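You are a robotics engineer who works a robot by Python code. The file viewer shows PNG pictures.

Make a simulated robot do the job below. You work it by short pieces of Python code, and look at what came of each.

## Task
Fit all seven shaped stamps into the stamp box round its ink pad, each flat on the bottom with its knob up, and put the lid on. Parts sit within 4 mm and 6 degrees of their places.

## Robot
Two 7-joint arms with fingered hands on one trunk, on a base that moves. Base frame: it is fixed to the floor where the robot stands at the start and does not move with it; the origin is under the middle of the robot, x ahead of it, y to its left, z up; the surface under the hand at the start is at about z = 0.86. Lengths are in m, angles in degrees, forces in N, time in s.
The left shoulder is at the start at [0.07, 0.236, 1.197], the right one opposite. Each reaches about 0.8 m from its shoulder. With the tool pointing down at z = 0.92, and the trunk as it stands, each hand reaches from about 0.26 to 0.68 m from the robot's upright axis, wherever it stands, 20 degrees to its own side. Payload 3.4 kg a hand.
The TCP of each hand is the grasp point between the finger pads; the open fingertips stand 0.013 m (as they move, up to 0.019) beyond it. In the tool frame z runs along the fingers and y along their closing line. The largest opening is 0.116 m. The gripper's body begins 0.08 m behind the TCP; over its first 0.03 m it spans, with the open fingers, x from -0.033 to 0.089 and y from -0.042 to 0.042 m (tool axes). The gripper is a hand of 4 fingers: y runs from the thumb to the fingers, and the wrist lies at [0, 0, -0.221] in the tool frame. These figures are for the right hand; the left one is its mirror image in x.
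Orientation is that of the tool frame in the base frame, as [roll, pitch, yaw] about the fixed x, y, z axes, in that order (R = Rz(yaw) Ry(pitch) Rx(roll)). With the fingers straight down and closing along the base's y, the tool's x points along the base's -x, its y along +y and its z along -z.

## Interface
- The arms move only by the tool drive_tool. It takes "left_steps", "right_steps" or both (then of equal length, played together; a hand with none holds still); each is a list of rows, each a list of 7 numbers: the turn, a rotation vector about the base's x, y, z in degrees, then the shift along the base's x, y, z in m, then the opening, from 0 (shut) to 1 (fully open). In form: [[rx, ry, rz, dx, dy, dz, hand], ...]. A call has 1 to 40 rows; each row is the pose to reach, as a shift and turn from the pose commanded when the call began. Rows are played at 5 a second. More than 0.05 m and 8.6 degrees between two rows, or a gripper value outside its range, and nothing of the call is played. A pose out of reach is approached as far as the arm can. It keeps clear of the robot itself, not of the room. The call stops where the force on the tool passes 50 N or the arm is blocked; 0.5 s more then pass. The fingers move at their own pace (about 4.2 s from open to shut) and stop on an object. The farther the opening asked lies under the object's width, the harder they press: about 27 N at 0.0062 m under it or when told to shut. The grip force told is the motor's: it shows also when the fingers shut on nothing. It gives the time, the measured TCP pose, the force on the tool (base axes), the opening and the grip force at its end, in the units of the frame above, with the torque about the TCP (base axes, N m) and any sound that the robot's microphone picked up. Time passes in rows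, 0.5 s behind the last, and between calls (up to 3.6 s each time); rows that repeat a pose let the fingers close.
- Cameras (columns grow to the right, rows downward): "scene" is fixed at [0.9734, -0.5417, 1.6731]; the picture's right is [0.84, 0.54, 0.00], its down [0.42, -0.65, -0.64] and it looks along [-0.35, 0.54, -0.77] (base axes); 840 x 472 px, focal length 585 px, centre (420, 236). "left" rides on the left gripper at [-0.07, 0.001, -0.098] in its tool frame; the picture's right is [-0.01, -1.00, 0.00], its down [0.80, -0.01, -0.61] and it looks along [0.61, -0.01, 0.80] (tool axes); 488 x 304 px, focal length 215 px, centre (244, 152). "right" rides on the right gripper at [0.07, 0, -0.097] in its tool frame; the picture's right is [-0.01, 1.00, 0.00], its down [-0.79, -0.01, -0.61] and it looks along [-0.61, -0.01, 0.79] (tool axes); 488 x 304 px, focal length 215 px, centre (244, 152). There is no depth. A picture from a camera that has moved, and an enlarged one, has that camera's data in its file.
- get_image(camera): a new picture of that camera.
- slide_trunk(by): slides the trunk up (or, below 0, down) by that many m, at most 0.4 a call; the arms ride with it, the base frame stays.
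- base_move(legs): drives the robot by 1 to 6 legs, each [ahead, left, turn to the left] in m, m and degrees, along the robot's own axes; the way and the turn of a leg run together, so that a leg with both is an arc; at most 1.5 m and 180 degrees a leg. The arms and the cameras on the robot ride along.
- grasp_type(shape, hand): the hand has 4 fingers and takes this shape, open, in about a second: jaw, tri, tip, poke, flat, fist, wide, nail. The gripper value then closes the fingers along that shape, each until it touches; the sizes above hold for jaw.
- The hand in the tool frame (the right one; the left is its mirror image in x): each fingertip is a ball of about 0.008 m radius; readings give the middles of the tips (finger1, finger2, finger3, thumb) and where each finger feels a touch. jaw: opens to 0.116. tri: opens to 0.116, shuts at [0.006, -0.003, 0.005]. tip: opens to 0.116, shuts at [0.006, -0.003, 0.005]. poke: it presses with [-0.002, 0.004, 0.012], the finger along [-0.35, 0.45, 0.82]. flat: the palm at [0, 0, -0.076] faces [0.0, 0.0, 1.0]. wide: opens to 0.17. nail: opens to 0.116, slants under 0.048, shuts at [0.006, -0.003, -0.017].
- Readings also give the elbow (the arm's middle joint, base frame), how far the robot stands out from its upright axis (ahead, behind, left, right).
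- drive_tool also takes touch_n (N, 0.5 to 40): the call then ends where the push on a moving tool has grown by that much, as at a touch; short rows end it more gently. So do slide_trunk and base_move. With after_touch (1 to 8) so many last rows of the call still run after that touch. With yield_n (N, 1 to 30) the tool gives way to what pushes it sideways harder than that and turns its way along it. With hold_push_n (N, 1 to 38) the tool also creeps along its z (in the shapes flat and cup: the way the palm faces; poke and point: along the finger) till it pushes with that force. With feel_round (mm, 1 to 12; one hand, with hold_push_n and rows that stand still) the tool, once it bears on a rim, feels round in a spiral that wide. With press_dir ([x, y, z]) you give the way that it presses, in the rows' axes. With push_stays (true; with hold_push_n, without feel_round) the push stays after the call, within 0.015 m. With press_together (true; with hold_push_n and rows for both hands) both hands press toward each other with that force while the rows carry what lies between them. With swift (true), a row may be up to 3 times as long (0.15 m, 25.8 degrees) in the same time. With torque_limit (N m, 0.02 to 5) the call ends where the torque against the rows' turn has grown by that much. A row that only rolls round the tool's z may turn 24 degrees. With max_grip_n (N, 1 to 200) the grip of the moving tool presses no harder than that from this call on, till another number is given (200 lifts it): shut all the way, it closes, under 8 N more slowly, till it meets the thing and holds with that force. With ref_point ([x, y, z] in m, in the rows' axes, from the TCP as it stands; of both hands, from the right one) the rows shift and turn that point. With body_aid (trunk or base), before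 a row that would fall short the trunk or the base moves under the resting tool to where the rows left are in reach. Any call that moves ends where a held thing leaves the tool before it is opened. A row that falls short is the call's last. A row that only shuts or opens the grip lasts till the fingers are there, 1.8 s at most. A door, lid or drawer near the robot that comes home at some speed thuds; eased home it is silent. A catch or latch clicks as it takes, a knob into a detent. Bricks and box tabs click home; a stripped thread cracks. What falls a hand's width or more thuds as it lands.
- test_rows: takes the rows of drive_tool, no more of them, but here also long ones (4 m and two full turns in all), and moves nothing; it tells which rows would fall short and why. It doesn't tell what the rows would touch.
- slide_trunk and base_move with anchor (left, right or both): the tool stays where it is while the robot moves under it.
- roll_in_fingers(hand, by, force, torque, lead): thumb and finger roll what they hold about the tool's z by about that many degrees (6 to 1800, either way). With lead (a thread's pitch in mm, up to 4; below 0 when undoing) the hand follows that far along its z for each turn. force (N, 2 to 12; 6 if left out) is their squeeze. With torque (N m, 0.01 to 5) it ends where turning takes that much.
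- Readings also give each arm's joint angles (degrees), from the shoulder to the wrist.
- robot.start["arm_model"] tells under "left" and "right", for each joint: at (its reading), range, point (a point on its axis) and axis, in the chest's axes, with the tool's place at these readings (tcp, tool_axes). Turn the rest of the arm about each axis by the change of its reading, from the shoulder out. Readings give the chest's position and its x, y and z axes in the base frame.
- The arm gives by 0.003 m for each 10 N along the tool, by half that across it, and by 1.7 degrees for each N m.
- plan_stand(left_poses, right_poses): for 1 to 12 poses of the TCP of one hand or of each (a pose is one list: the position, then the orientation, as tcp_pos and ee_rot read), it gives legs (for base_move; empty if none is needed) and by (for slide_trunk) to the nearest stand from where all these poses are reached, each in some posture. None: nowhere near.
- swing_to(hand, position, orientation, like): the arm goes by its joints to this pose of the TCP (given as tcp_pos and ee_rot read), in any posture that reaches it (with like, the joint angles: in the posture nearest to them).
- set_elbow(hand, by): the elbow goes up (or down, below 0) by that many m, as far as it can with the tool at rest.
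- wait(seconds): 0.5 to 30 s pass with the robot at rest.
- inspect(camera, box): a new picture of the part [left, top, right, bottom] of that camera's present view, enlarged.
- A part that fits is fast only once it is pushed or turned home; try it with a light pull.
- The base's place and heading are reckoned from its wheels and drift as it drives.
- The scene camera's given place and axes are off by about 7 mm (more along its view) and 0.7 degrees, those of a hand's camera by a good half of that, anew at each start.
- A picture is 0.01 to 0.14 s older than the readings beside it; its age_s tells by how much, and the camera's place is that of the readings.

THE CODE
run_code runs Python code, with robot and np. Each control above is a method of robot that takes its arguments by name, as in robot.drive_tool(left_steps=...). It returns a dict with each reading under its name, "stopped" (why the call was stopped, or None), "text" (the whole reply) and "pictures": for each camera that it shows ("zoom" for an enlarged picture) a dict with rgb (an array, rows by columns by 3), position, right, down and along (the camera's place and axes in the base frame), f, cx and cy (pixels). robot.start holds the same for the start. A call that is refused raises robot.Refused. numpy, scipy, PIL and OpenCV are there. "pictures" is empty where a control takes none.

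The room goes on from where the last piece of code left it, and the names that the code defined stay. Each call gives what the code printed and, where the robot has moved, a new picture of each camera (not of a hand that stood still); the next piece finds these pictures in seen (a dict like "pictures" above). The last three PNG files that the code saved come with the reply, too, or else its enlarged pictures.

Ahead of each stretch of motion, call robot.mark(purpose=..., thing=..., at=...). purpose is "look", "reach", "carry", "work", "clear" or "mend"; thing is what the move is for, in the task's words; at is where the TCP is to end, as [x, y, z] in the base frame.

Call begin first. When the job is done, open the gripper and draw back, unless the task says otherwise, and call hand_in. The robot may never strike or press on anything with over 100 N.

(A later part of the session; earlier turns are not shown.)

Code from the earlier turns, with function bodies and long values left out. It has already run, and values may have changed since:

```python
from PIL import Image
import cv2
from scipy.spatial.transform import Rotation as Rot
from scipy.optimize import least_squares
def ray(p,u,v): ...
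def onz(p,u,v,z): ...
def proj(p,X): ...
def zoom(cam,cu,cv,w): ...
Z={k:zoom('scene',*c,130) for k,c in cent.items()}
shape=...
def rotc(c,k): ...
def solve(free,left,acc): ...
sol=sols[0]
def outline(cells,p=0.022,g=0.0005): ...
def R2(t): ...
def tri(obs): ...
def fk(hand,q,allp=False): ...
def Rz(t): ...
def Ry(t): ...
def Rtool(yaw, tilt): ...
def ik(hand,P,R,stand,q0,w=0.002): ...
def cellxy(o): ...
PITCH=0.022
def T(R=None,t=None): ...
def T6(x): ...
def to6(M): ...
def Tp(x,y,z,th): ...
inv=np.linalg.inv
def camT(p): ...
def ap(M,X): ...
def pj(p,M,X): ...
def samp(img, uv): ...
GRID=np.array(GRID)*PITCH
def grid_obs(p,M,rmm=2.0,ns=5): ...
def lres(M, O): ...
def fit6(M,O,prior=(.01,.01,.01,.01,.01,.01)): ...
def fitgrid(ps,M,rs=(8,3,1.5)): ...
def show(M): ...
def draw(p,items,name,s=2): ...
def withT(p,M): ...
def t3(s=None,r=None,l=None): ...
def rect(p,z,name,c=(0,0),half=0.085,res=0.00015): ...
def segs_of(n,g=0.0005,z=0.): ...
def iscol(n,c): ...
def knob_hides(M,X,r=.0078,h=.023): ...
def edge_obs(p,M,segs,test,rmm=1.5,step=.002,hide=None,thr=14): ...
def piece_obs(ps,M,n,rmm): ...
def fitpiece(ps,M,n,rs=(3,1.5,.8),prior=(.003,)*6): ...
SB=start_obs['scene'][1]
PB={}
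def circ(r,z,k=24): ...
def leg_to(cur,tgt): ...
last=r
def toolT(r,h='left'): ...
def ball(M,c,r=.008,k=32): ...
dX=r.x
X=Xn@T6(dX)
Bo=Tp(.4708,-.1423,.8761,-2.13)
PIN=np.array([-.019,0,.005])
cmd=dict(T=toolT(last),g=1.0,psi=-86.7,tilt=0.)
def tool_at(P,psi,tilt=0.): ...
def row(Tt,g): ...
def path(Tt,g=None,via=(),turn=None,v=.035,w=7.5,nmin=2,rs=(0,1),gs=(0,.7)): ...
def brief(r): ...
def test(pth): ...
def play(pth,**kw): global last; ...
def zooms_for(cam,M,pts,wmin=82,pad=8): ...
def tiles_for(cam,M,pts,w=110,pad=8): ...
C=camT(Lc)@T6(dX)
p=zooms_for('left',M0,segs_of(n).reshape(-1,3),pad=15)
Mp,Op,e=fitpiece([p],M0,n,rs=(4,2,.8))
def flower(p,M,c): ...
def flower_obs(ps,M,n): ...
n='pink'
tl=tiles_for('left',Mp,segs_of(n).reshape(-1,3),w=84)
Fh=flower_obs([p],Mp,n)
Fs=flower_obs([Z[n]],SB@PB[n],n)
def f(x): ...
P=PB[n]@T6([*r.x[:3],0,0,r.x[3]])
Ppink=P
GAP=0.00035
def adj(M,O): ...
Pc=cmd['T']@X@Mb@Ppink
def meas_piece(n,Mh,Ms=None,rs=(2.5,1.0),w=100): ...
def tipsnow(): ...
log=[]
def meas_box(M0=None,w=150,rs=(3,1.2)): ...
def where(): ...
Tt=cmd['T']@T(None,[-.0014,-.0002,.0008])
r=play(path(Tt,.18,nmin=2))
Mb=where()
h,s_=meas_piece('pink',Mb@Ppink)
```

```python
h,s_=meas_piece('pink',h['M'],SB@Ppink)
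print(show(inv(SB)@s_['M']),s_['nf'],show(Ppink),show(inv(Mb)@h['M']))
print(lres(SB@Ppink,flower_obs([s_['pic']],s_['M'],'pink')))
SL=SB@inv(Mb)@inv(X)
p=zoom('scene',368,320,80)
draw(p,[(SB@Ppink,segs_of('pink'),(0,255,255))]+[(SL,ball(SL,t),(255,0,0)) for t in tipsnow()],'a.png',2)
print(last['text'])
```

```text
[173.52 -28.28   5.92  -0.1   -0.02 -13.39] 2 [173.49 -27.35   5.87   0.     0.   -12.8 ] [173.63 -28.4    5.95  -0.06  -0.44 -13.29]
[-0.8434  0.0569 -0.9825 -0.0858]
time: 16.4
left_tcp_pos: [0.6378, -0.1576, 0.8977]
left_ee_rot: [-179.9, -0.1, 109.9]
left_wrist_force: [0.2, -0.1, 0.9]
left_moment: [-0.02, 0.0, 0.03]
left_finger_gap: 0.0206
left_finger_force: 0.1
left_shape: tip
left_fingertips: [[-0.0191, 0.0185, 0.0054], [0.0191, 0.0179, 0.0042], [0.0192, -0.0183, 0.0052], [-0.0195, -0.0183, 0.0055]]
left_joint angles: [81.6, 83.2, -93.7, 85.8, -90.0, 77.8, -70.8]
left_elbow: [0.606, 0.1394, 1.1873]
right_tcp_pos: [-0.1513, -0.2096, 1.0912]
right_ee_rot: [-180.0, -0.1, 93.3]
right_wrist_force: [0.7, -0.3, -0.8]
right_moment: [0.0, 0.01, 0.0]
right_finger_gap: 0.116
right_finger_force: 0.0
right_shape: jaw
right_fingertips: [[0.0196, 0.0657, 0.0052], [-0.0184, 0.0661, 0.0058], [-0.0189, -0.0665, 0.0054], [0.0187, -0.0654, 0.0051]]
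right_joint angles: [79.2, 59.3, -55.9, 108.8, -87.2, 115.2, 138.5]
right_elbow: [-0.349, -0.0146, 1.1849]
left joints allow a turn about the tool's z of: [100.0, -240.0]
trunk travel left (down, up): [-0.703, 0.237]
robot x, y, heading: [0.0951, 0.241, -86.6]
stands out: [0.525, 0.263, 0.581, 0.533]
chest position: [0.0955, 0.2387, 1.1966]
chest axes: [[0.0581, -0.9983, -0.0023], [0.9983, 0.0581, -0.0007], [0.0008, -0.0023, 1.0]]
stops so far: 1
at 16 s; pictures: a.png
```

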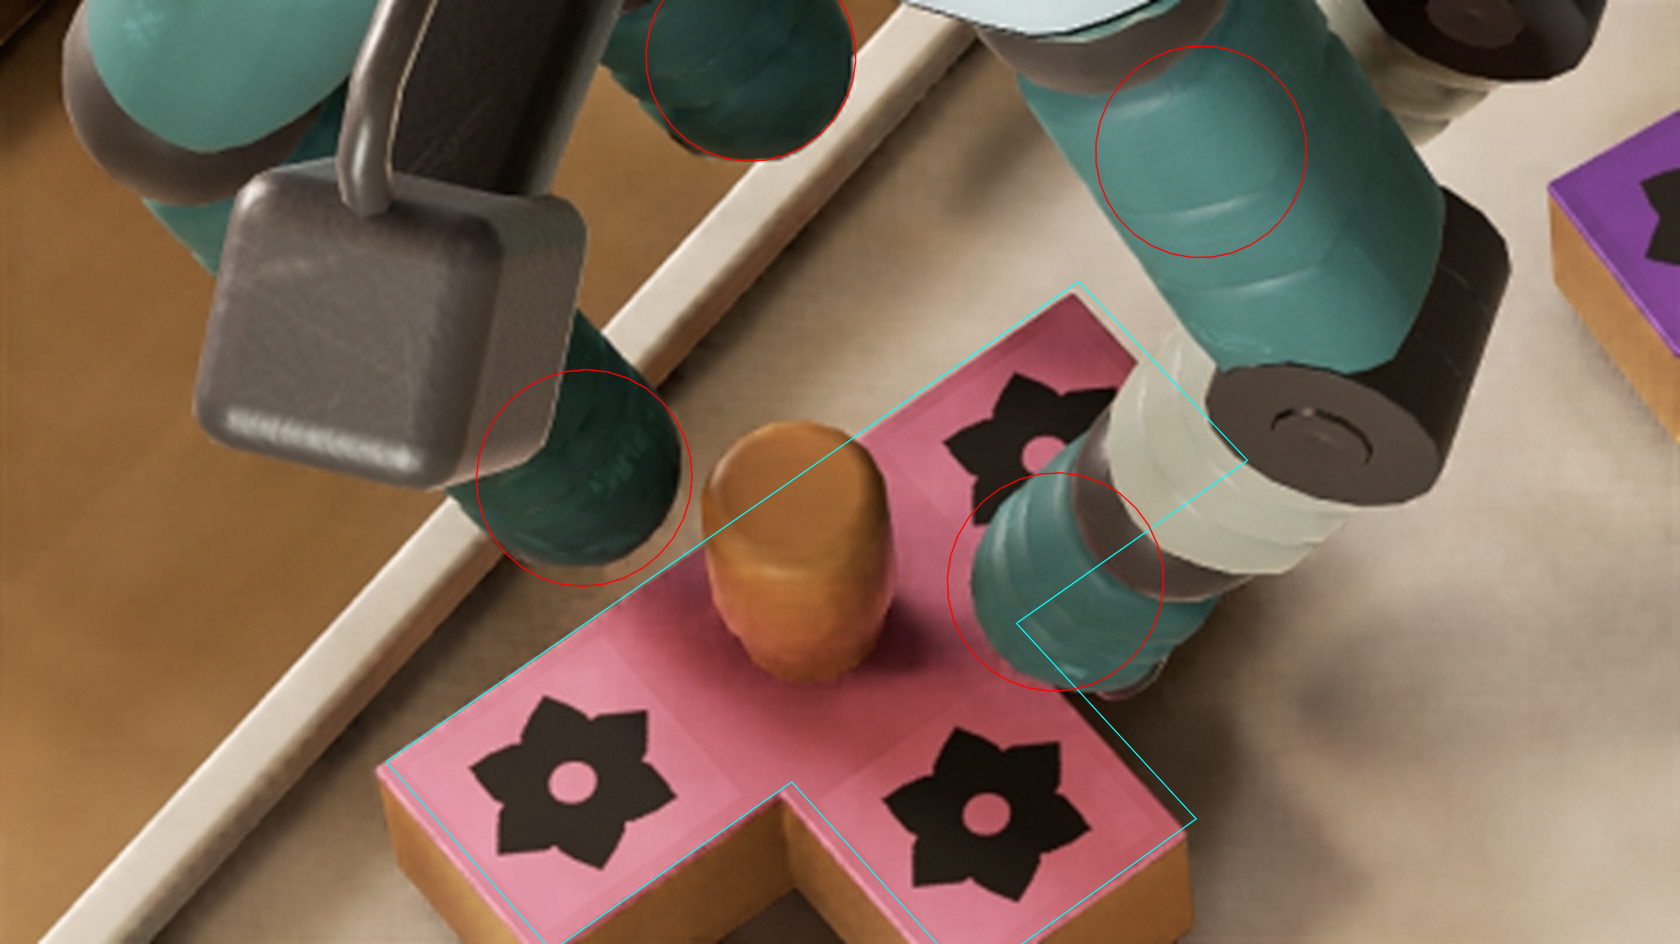

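```python
Ppink=inv(SB)@s_['M'];print(show(X@Mb@Ppink))
Tt=cmd['T']@T(None,[-.0009,-.0011,-.002])
pth=path(Tt,.18,nmin=2)+[(Tt,0.)]
r=play(pth,max_grip_n=15)
Mb=where()
def joint(n,Mb,h,s_,P0,ws=1.):
    def f(x):
        P=P0@T6(x);r=[lres(Mb@P,h['O']),x*.003]
        if s_ is not None and len(s_['O']): r.append(ws*lres(SB@P,s_['O']))
        return np.concatenate(r)
    r=least_squares(f,np.zeros(6),loss='soft_l1',f_scale=.1);return P0@T6(r.x),r.fun.std()
h,s_=meas_piece('pink',Mb@Ppink,SB@Ppink);P,e=joint('pink',Mb,h,s_,Ppink)
print('hand only',show(X@h['M']),'joint',show(X@Mb@P),e,'in box',show(P))
draw(h['pic'],[(h['M'],segs_of('pink'),(0,255,255)),(h['M'],circ(.007,.0145),(0,255,0))]+[(inv(X),ball(inv(X),t),(255,0,0)) for t in tipsnow()],'a.png',2)
SL=SB@inv(Mb)@inv(X);p=zoom('scene',368,320,80)
draw(p,[(SB@P,segs_of('pink'),(0,255,255))]+[(SL,ball(SL,t),(255,0,0)) for t in tipsnow()],'b.png',1)
```

```text
[-19.93  -1.22  17.57 179.88   0.07 125.35]
t 19.1 stop None tcp [0.6362, -0.1608, 0.9006] [-179.9, -0.1, 109.9] F [0.5, -0.4, -0.1] gap 0.0059 14.7 q [81.7, 82.7, -93.5, 85.6, -90.1, 78.0, -70.6] chest [0.0955, 0.2387, 1.1966]
  tips [[-0.0193, 0.0126, 0.0049], [0.0194, 0.0061, 0.0042], [0.0195, -0.0047, 0.004], [-0.0191, -0.0115, 0.0041]] | cmd [ 636.83 -160.97  899.68  180.      0.    110.  ]
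  > left_touch: [[-0.0181, 0.0068, 0.004], -, -, [-0.0179, -0.0066, 0.0045]]
  > left joints allow a turn about the tool's z of: [100.0, -240.0]
  > stops so far: 1
grid 242 0.006 tool: vision [ 636.21 -160.34  900.63 -179.97   -0.06  109.82] cam reading [ 636.46 -161.01  900.31 -179.97   -0.01  109.73] reading [ 636.2 -160.8  900.6 -179.9   -0.1  109.9] cmd [ 636.83 -160.97  899.68  180.      0.    110.  ]
hand only [-17.83   0.64  18.07 179.35  -0.19 124.55] joint [-17.83   0.66  18.01 179.24  -0.48 124.54] 0.05194951091423533 in box [173.22 -28.17   6.5   -0.73   0.54 -12.58]
at 19 s; pictures: scene, left, a.png, b.png
```

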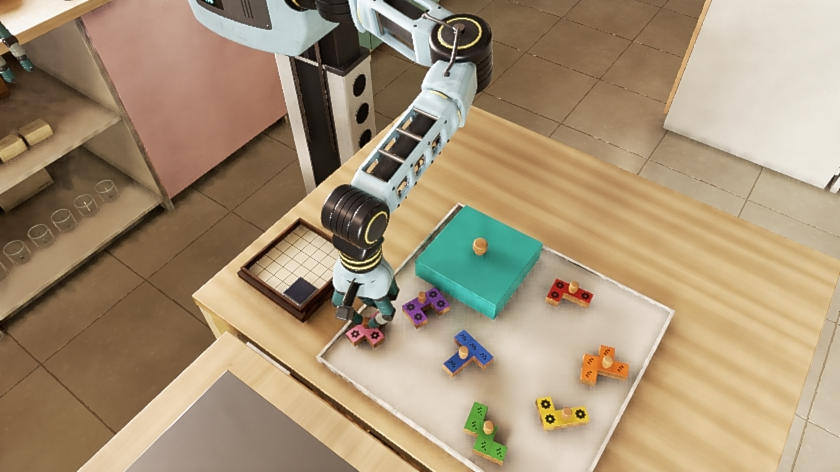

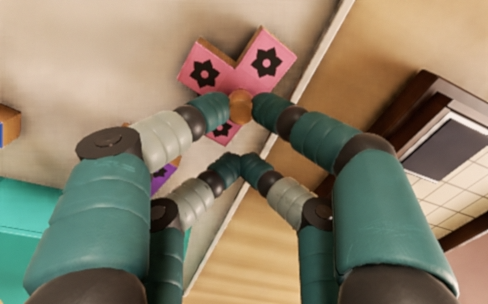

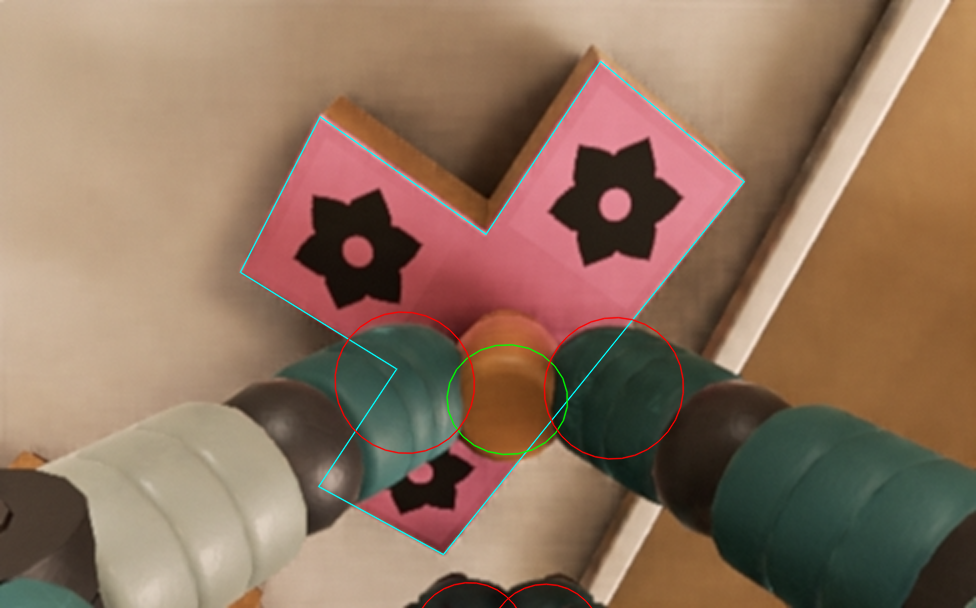

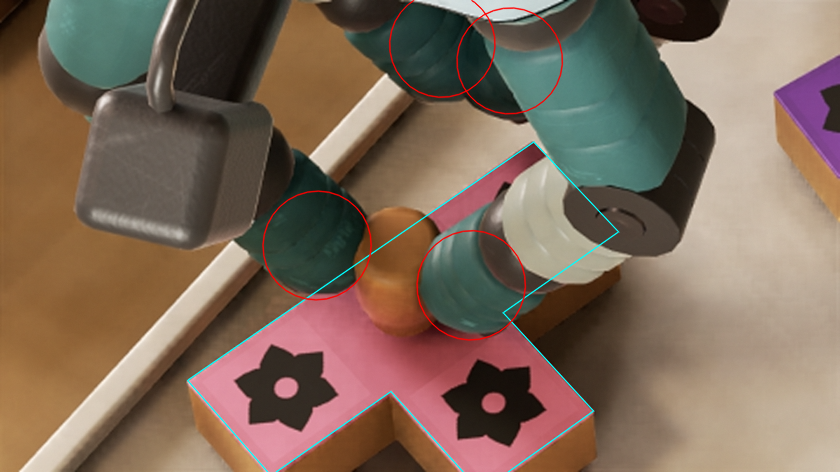

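```python
TH=0.014
def slot(n,dz=0.,dx=0.,dy=0.,dth=0.):
    o,k=sol[n];return Tp((o[0]-2.5)*PITCH+dx,(o[1]-2.5)*PITCH+dy,TH+dz,k*90+dth)
G=X@Mb@P   # stamp in the tool frame
n='pink';Tt=Bo@slot(n,.017)@inv(G)
p0=ap(cmd['T'],PIN);p1=ap(Tt,PIN)
pth=path(Tt,0,via=[p0+[0,0,.075],p1+[0,0,.05]],v=.025,rs=(.12,.9));test(pth)
robot.mark(purpose='carry',thing='pink stamp',at=(Bo@slot(n)@inv(G))[:3,3].tolist())
r=play(pth)
def held(n,pic=True):
    global G,Mb,P,h,s_
    Mb=where();P=inv(Mb)@inv(X)@G
    h,_=meas_piece(n,inv(X)@G);P=inv(Mb)@h['M'];_,s_=meas_piece(n,None,SB@P,rs=(1.2,))
    P,e=joint(n,Mb,h,s_,P);G=X@Mb@P
    print('obs',len(h['O']),len(s_['O']),round(e,3),'hand only',show(inv(Mb)@h['M']),'\nin tool',show(G),'in box',show(P),'\noff slot (box axes) mm',((P[:3,3]-slot(n)[:3,3])*1000).round(2),'deg',np.degrees(Rot.from_matrix(P[:3,:3]@slot(n)[:3,:3].T).as_rotvec()).round(2))
    if pic:
        draw(h['pic'],[(Mb@P,segs_of(n,GAP),(0,255,255)),(Mb@P,segs_of(n,GAP,-TH),(0,0,255))],'a.png',2)
        draw(s_['pic'],[(SB@P,segs_of(n,GAP),(0,255,255)),(SB@P,segs_of(n,GAP,-TH),(0,0,255))],'b.png',1)
held(n)
```

```text
every row is in reach
left fingertips at the last pose, as now bent (base frame): [[0.445, -0.095, 0.922], [0.474, -0.07, 0.922], [0.468, -0.061, 0.922], [0.433, -0.076, 0.921]]
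t 22.9 stop None tcp [0.4538, -0.075, 0.9279] [179.4, -0.3, 32.5] F [0.9, 0.2, 0.0] gap 0.0053 14.8 q [78.2, 92.8, -88.3, 132.6, -97.3, 82.2, -110.5] chest [0.095, 0.2391, 1.1966]
  tips [[-0.0193, 0.0126, 0.0049], [0.0189, 0.006, 0.0046], [0.0188, -0.0043, 0.0053], [-0.0191, -0.0115, 0.0041]] | cmd [454.34 -75.84 925.21 179.17  -0.36  32.41]
  > left_touch: [[-0.0186, 0.0068, 0.0043], -, -, [-0.0185, -0.0062, 0.0035]]
  > left joints allow a turn about the tool's z of: [60.0, -280.0]
  > stops so far: 1
grid 163 0.003 tool: vision [454.28 -74.68 927.96 179.32  -0.27  32.42] cam reading [453.86 -74.73 927.16 179.33  -0.3   32.35] reading [453.8 -75.  927.9 179.4  -0.3  32.5] cmd [454.34 -75.84 925.21 179.17  -0.36  32.41]
obs 144 85 0.095 hand only [-33.12  56.24  33.66   0.53  -0.02 -90.12] 
in tool [-17.82   0.6   18.02 179.44  -0.43 124.57] in box [-33.17  56.24  33.76   0.05   0.02 -90.02] 
off slot (box axes) mm [-0.17  1.24 19.76] deg [ 0.02 -0.05 -0.02]
at 23 s; pictures: scene, left, a.png, b.png
```

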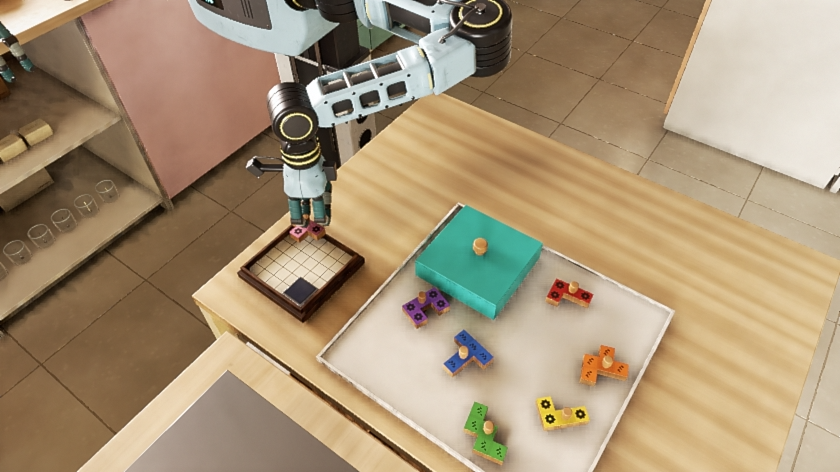

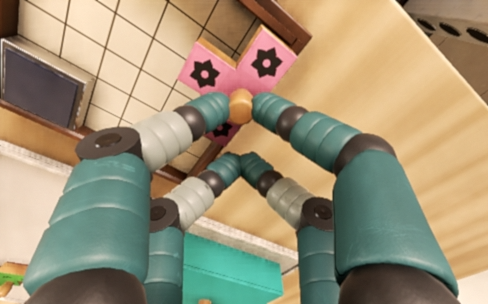

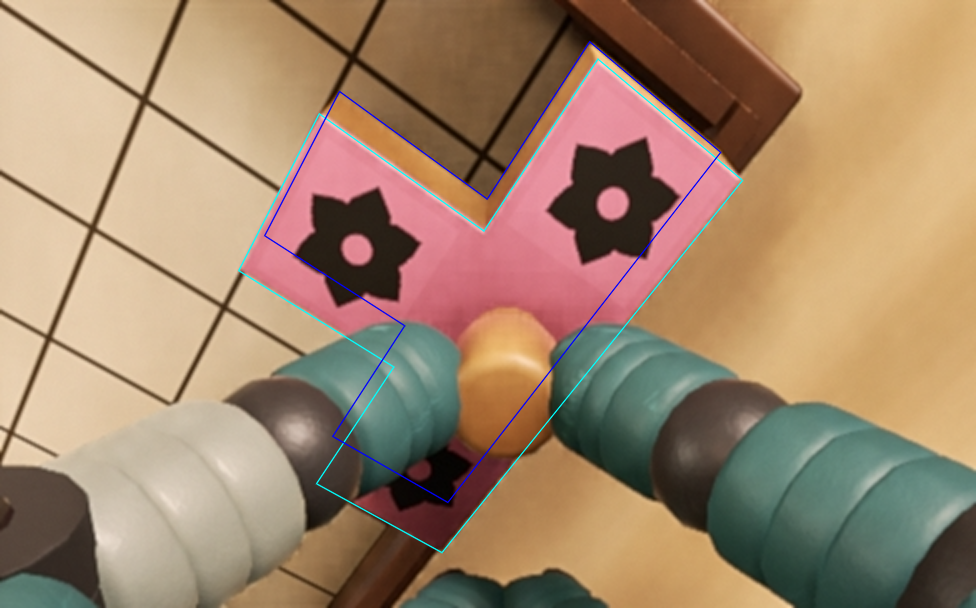

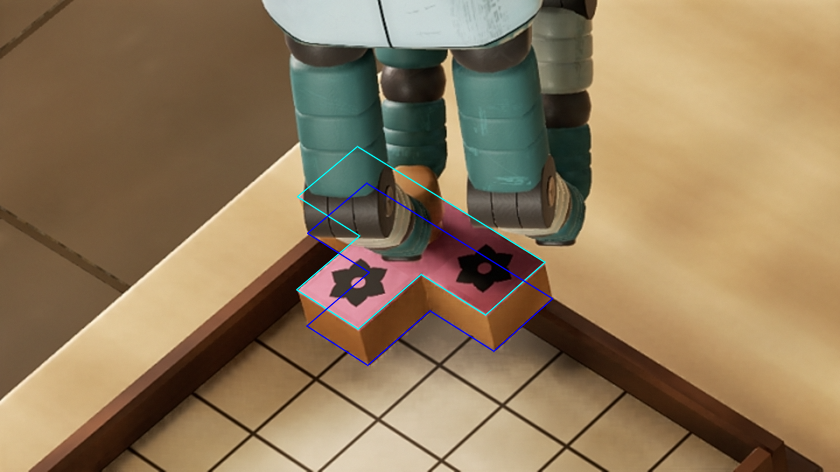

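```python
ims=[]
def wallsegs(a,z): 
    P=np.array([[-a,-a,z],[a,-a,z],[a,a,z],[-a,a,z]]);return np.stack([P,np.roll(P,-1,0)],1)
p1_=zooms_for('left',Mb,np.array([[.066,-.022,0],[.066,0,0.012],[.05,-.03,0.012]]),wmin=60)
draw(p1_,[(Mb,wallsegs(.066,0),(0,255,255))],'a.png',3)
p2_=zooms_for('left',Mb,np.array([[-.066,.03,0],[-.072,.066,0.012]]),wmin=70)
draw(p2_,[(Mb,wallsegs(.066,0),(0,255,255))],'b.png',3)
p3_=zooms_for('scene',SB,np.array([[-.066,-.066,0],[-.066,-.02,0.012]]),wmin=70)
draw(p3_,[(SB,wallsegs(.066,0),(0,255,255))],'c.png',2)
print(inv(Mb)[:3,3])
```

```text
[-0.0726  0.0305  0.1428]
at 23 s; pictures: a.png, b.png, c.png
```

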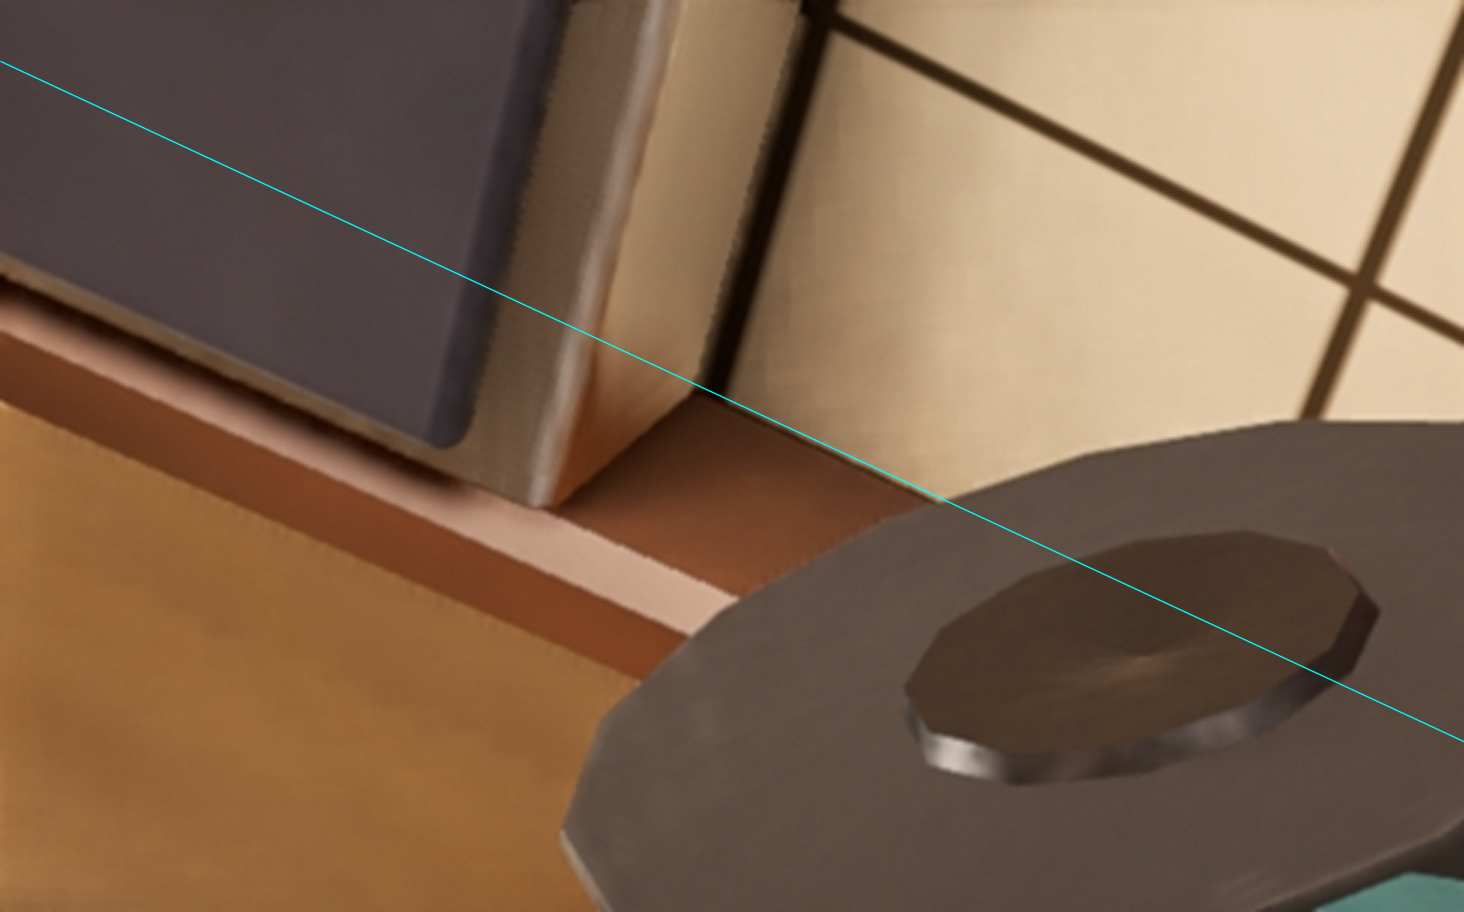

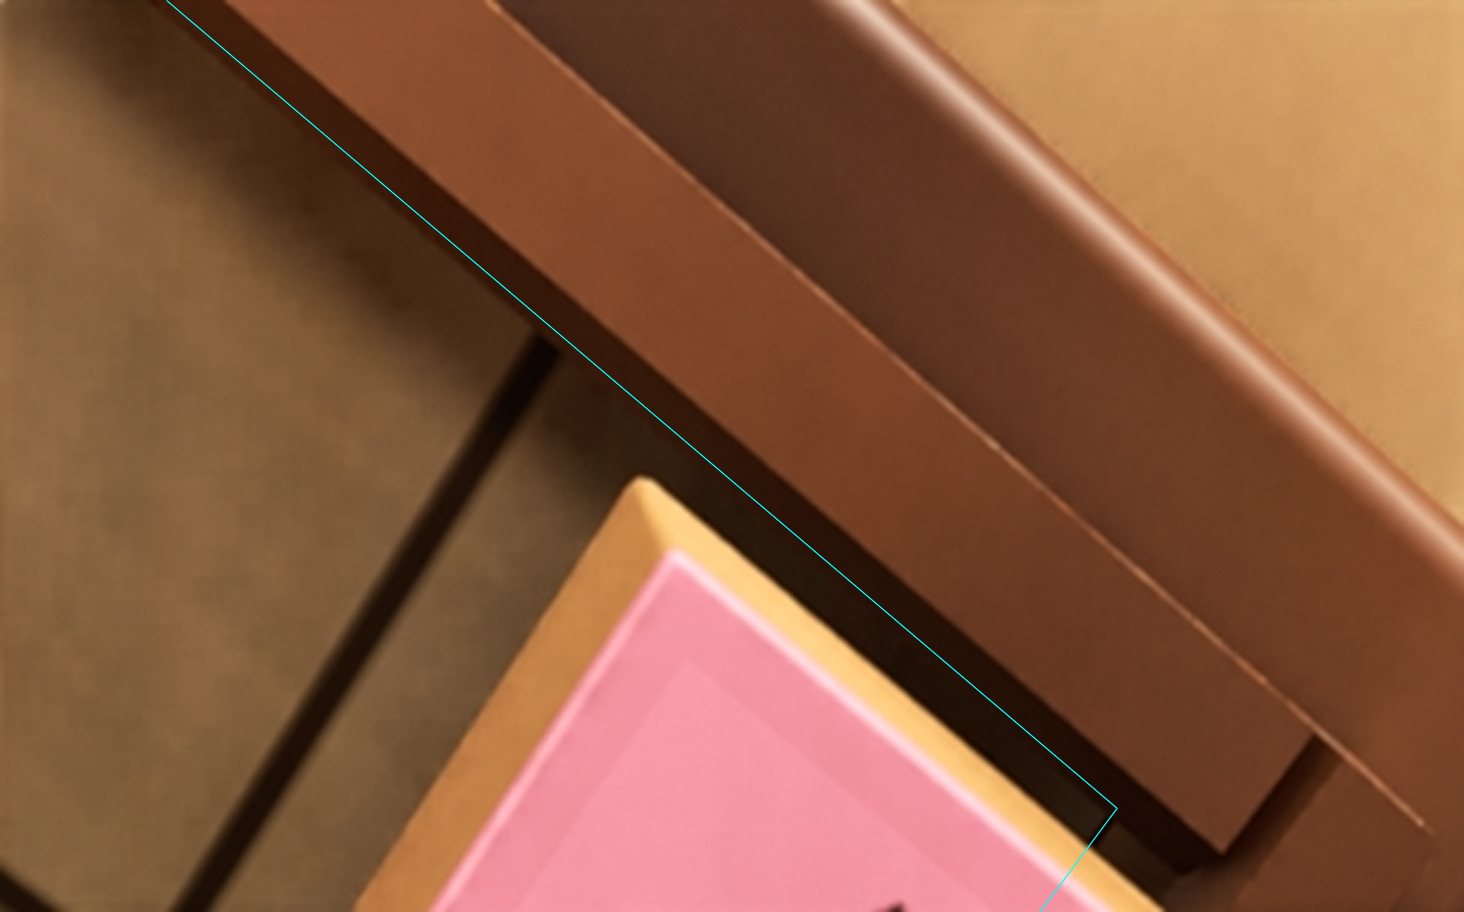

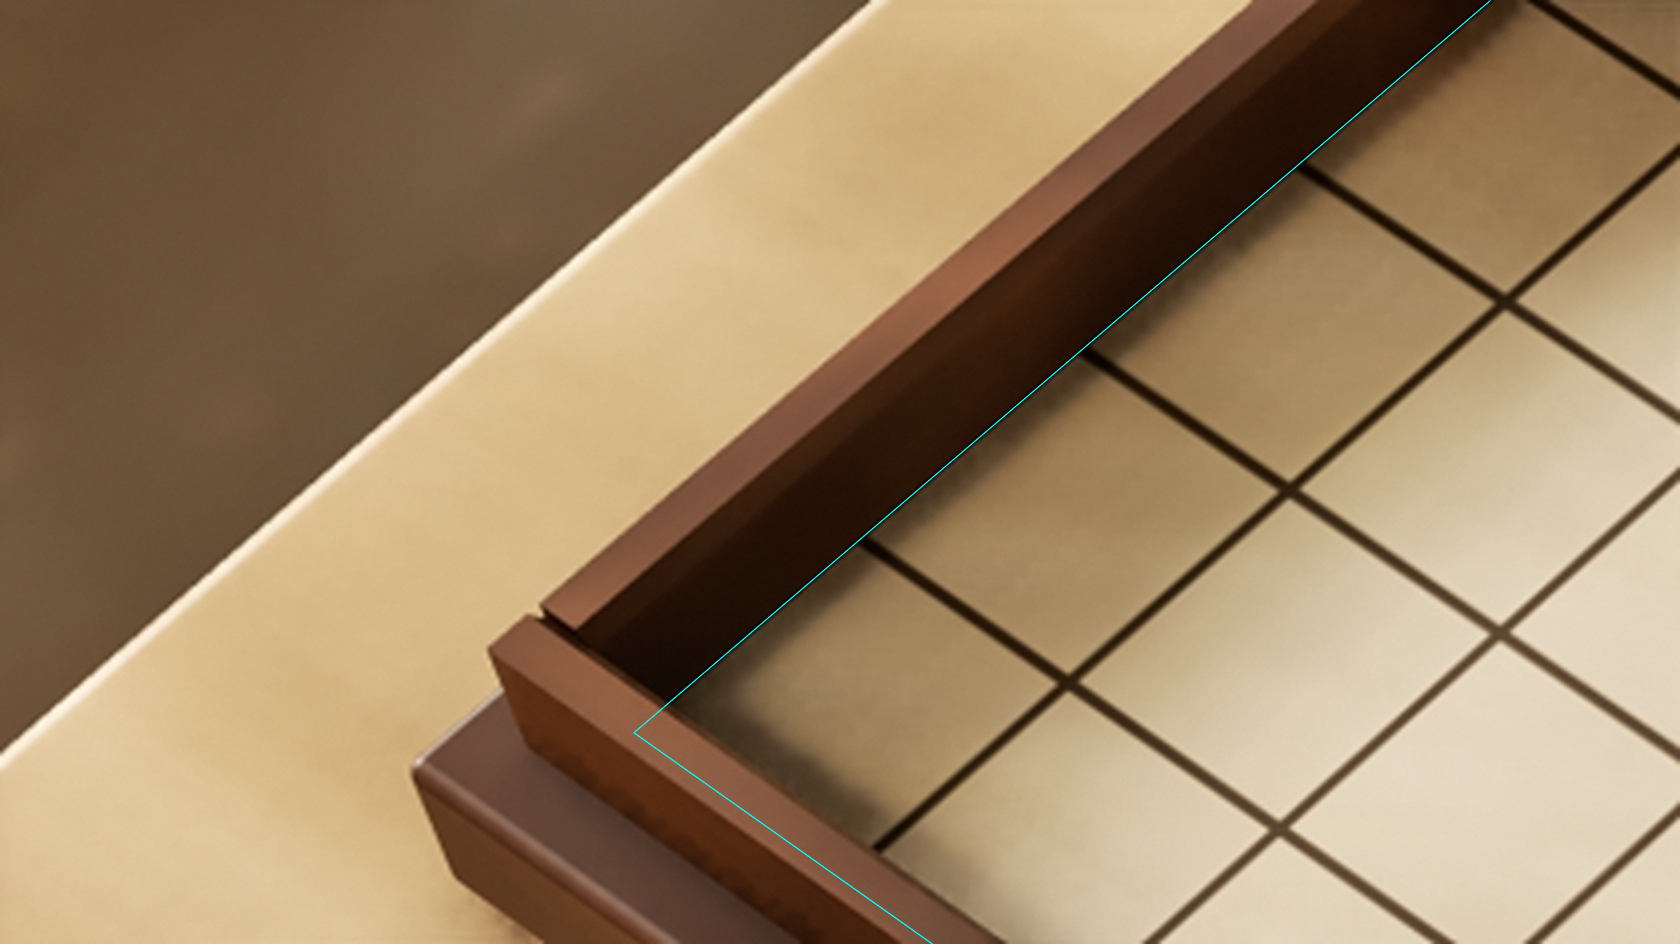

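```python
def goal(Pt):
    """commanded pose that takes the held thing from its measured pose P to Pt (box frame)"""
    A=Bo@P@inv(G);B=Bo@Pt@inv(G)
    return T(B[:3,:3]@A[:3,:3].T@cmd['T'][:3,:3],cmd['T'][:3,3]+B[:3,3]-A[:3,3])
def lower(Pt,v=.005,**kw):
    Tt=goal(Pt);p0=ap(cmd['T'],PIN);p1=ap(Tt,PIN)
    c=np.r_[p1[:2],p0[2]]
    return play(path(Tt,None,via=[c,c],v=v,nmin=3,rs=(0,.5)),**kw)
r=lower(slot(n,.005),touch_n=3);held(n)
```

```text
t 24.5 stop None tcp [0.4535, -0.0766, 0.9117] [179.4, -0.3, 32.5] F [0.5, -0.1, 0.5] gap 0.0053 15.1 q [76.3, 91.7, -89.7, 131.5, -99.5, 79.7, -110.1] chest [0.095, 0.239, 1.1966]
  tips [[-0.0193, 0.0126, 0.0049], [0.0189, 0.006, 0.0046], [0.0188, -0.0043, 0.0053], [-0.0191, -0.0115, 0.0041]] | cmd [454.47 -77.07 910.44 179.18  -0.3   32.42]
  > left_touch: [[-0.0183, 0.0082, 0.0034], -, -, [-0.0185, -0.0061, 0.0035]]
  > left joints allow a turn about the tool's z of: [60.0, -280.0]
  > stops so far: 1
grid 189 0.005 tool: vision [453.94 -76.22 911.21 179.37  -0.31  32.46] cam reading [454.17 -76.39 911.34 179.3   -0.28  32.35] reading [453.5 -76.6 911.7 179.4  -0.3  32.5] cmd [454.47 -77.07 910.44 179.18  -0.3   32.42]
obs 136 82 0.067 hand only [-33.49  54.71  17.11   0.02   0.4  -89.91] 
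in tool [-17.82   0.58  17.91 179.19  -0.93 124.49] in box [-33.46  54.7   17.11  -0.2    0.58 -89.9 ] 
off slot (box axes) mm [-0.46 -0.3   3.11] deg [0.58 0.2  0.11]
at 25 s; pictures: scene, left, a.png, b.png
```

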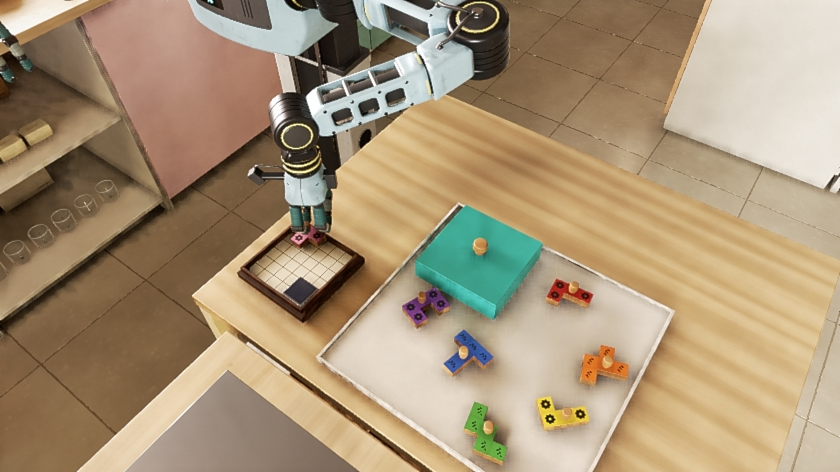

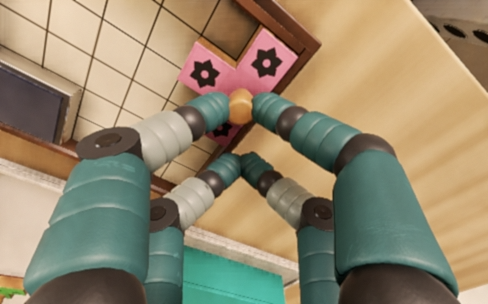

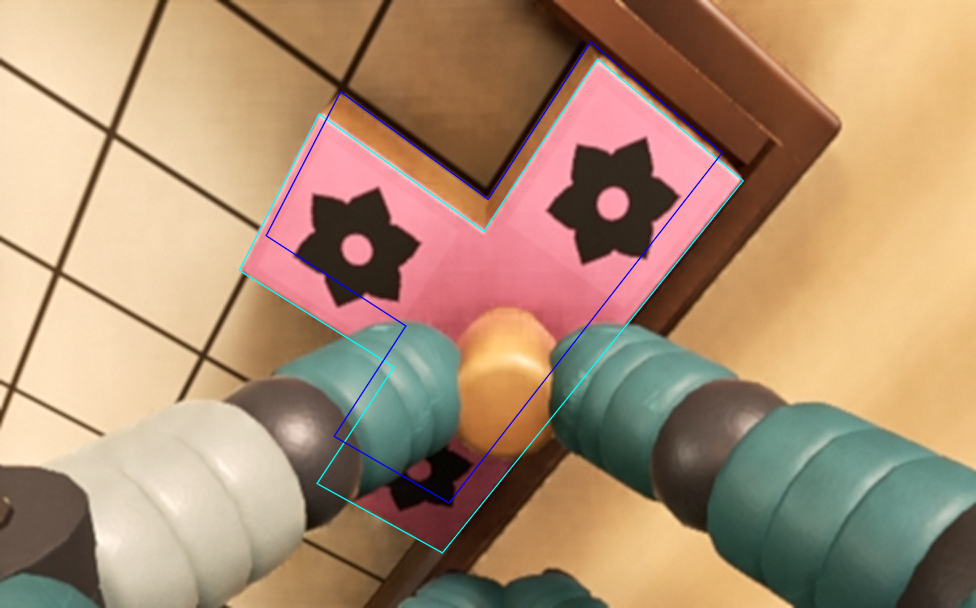

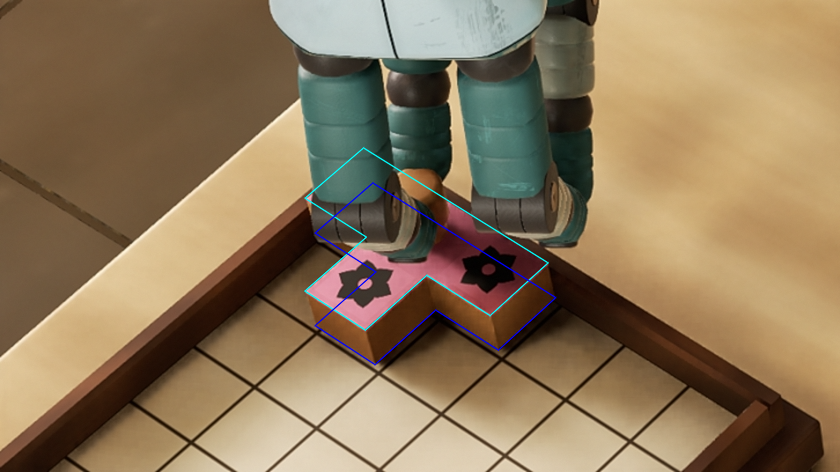

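```python
def shift(dx=0,dy=0,dz=0,dth=0):
    """commanded pose moved along the box's axes (mm) and turned about the knob (deg)"""
    p=ap(cmd['T'],PIN);R=Rz(dth)@cmd['T'][:3,:3]
    return T(R,p+Bo[:3,:3]@np.array([dx,dy,dz])/1000-R@PIN)
r=play(path(shift(.1,.65,-2.7),None,nmin=3),touch_n=3);held(n)
```

```text
t 25.4 stop None tcp [0.4529, -0.0756, 0.9104] [179.4, -0.3, 32.5] F [1.2, -0.7, 3.0] gap 0.0054 15.2 q [76.1, 91.9, -89.9, 131.7, -99.7, 79.4, -110.0] chest [0.0949, 0.2391, 1.1967]
  tips [[-0.0193, 0.0126, 0.0049], [0.0189, 0.006, 0.0046], [0.0188, -0.0043, 0.0053], [-0.0191, -0.0115, 0.0041]] | cmd [454.6  -76.43 907.74 179.18  -0.3   32.42]
  > left_touch: [[-0.0171, 0.0074, 0.0033], -, -, [-0.0181, -0.0059, 0.0032]]
  > left joints allow a turn about the tool's z of: [60.0, -280.0]
  > stops so far: 1
grid 192 0.003 tool: vision [453.86 -75.17 909.98 179.32  -0.27  32.46] cam reading [454.48 -74.34 909.   179.27  -0.25  32.46] reading [452.9 -75.6 910.4 179.4  -0.3  32.5] cmd [454.6  -76.43 907.74 179.18  -0.3   32.42]
obs 144 81 0.079 hand only [-33.76  55.63  16.19  -0.13  -0.27 -89.96] 
in tool [-17.94   0.62  17.74 179.    -0.65 124.53] in box [-33.66  55.64  16.07  -0.39   0.25 -89.93] 
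off slot (box axes) mm [-0.66  0.64  2.07] deg [0.25 0.39 0.07]
at 25 s; pictures: scene, a.png, b.png
```

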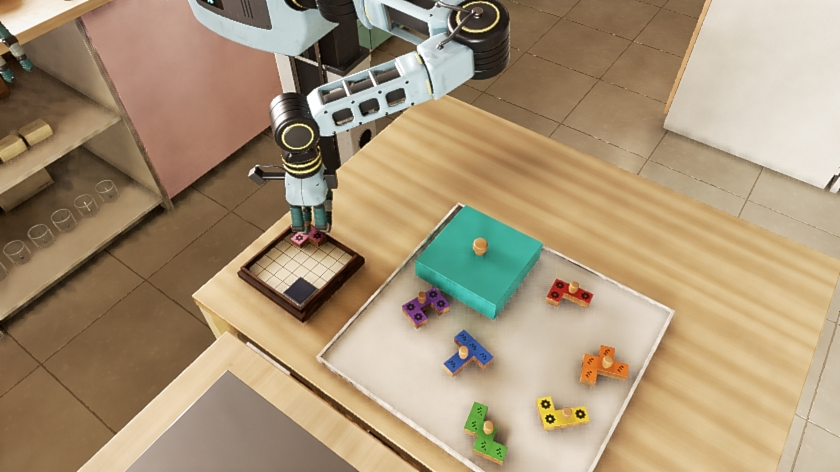

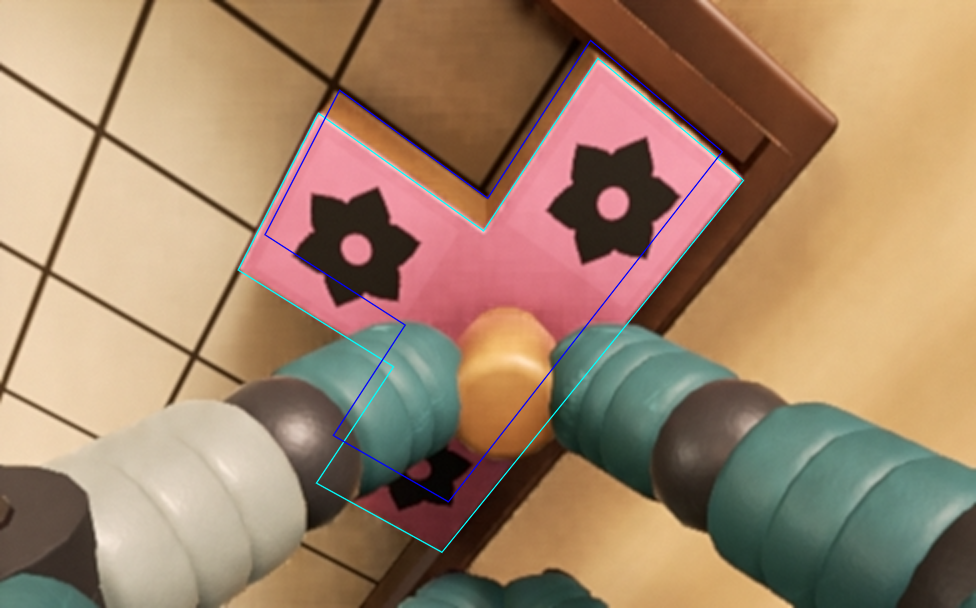

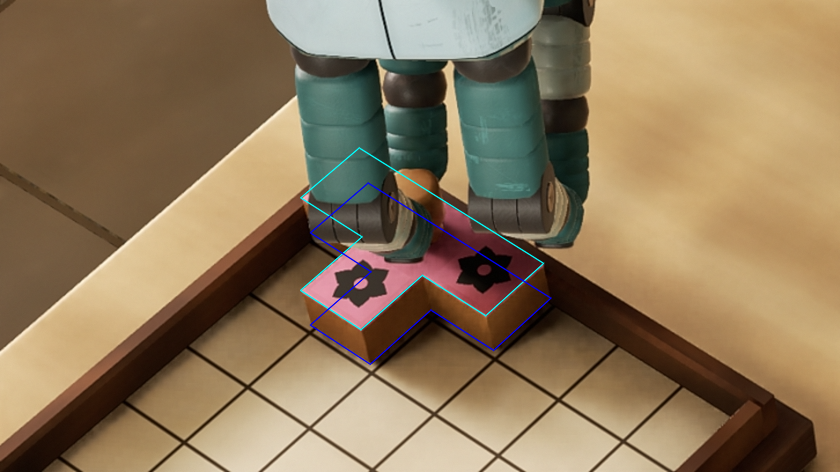

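```python
TH=0.016
cmd['T'][:3,3]+=np.array([-.00055,.0007,.00085])
for k in shape:
    if k=='pink':continue
    M=SB@PB[k];c=inv(SB)[:3,3];p=PB[k][:3,3];Pn=PB[k].copy();Pn[:3,3]=p+(c-p)*(0.0059-p[2])/(c-p)[2];M=SB@Pn
    for r_ in (1.5,.9):
        O=np.vstack([adj(M,piece_obs([Z[k]],M,k,r_))]+[flower_obs([Z[k]],M,k)]*6);M=fit6(M,O,(.003,.003,100,100,100,.003))
    PB[k]=inv(SB)@M;print(k,show(PB[k]),len(O),lres(M,O).std().round(3))
from math import comb
def path(Tt,g=None,via=(),turn=None,v=.035,w=8.,nmin=2,rs=(0,1),gs=(0,.7),T0=None,g0=None):
    T0=cmd['T'] if T0 is None else T0;g0=cmd['g'] if g0 is None else g0;g=g0 if g is None else g
    C=np.array([ap(T0,PIN),*via,ap(Tt,PIN)]);tt=np.linspace(0,1,200)
    n=len(C)-1;Pp=sum(comb(n,i)*(tt**i*(1-tt)**(n-i))[:,None]*C[i] for i in range(n+1))
    sl=np.r_[0,np.cumsum(np.linalg.norm(np.diff(Pp,axis=0),axis=1))]+tt*1e-9
    y0,y1=T0[:3,1],Tt[:3,1];ya=(np.degrees(np.arctan2(y1[1],y1[0])-np.arctan2(y0[1],y0[0]))+180)%360-180
    if turn is not None: ya+=360*round((turn-ya)/360)
    rest=Rot.from_matrix((Rz(ya)@T0[:3,:3]).T@Tt[:3,:3]).as_rotvec();ang=np.hypot(ya,np.degrees(np.linalg.norm(rest)))
    for N in range(nmin,39):
        k=np.arange(N);up=np.minimum(1,(k+1)/3.5);dn=np.minimum(1,(N-k-.2)/4.5)**1.8
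        vel=np.minimum(up,dn);vel/=vel.sum()
        if vel.max()*sl[-1]<=v and vel.max()*ang/(rs[1]-rs[0])<=w:break
    out=[]
    for k,s in enumerate(np.cumsum(vel)):
        P=np.array([np.interp(s*sl[-1],sl,Pp[:,i]) for i in range(3)]);a=np.clip((s-rs[0])/(rs[1]-rs[0]),0,1)
        R=Rz(ya*a)@T0[:3,:3]@Rot.from_rotvec(rest*a).as_matrix()
        out.append((T(R,P-R@PIN),g0+(g-g0)*np.clip(((k+1)/N-gs[0])/(gs[1]-gs[0]),0,1)))
    out[-1]=(Tt.copy(),g);return out
def release(n,unload=1.2,up=30,g=.2):
    T1=shift(dz=unload);T2=shift(dz=up)
    robot.mark(purpose='clear',thing=n,at=T2[:3,3].tolist())
    return play([(T1,.13),(T1,.17),(shift(dz=unload+3),g),(shift(dz=unload+10),g),(shift(dz=unload+19),g),(T2,g)])
r=release('pink stamp')
placed={}
def seated(n):
    global Mb,SB
    Mb=where();P0=P.copy();P0=Tp(*P0[:2,3],TH,show(P0)[5])
    h,s_=meas_piece(n,Mb@P0,SB@P0);P1,e=joint(n,Mb,h,s_,P0);placed[n]=P1
    print(n,'seated: off slot mm',((P1[:3,3]-slot(n)[:3,3])*1000).round(2),'deg',np.degrees(Rot.from_matrix(P1[:3,:3]@slot(n)[:3,:3].T).as_rotvec()).round(2),len(h['O']),len(s_['O']),round(e,3))
def box_moved():
    p=zoom('scene',301,268,140);M,O,e=fitgrid([p],SB,rs=(2,1));print('box shift in scene view',to6(inv(SB)@M).round(2),len(O));return p
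seated('pink');p=box_moved();Image.fromarray(p['rgb']).save('a.png')
```

```text
purple [214.34  62.5    5.9    0.    -0.   -18.93] 158 0.082
blue [324.14  20.89   5.9    0.     0.   -11.37] 113 0.093
green [417.44 -54.03   5.9    0.     0.    12.76] 110 0.165
yellow [493.23  27.85   5.9    0.    -0.    46.23] 123 0.159
orange [503.46 135.99   5.9   -0.    -0.    20.99] 111 0.223
red [400.52 226.33   5.9   -0.    -0.     7.2 ] 128 0.157
t 27.7 stop None tcp [0.4534, -0.0754, 0.9399] [179.4, -0.3, 32.5] F [-0.5, 0.5, 0.4] gap 0.022 0.1 q [78.5, 93.0, -86.1, 133.0, -95.5, 84.1, -110.5] chest [0.0949, 0.2391, 1.1966]
  tips [[-0.0184, 0.0192, 0.0054], [0.0197, 0.019, 0.0045], [0.0191, -0.0189, 0.0055], [-0.0193, -0.0199, 0.0046]] | cmd [454.05 -75.73 938.59 179.18  -0.3   32.42]
  > left joints allow a turn about the tool's z of: [60.0, -280.0]
  > stops so far: 1
grid 212 0.01 tool: vision [453.17 -74.97 939.61 179.35  -0.31  32.45] cam reading [453.3  -75.94 939.14 179.24  -0.36  32.4 ] reading [453.4 -75.4 939.9 179.4  -0.3  32.5] cmd [454.05 -75.73 938.59 179.18  -0.3   32.42]
pink seated: off slot mm [-0.65  0.62  0.13] deg [0.28 0.26 0.06] 252 100 0.083
box shift in scene view [0.   0.03 0.   0.01 0.   0.  ] 207
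at 28 s; pictures: scene, left, a.png
```

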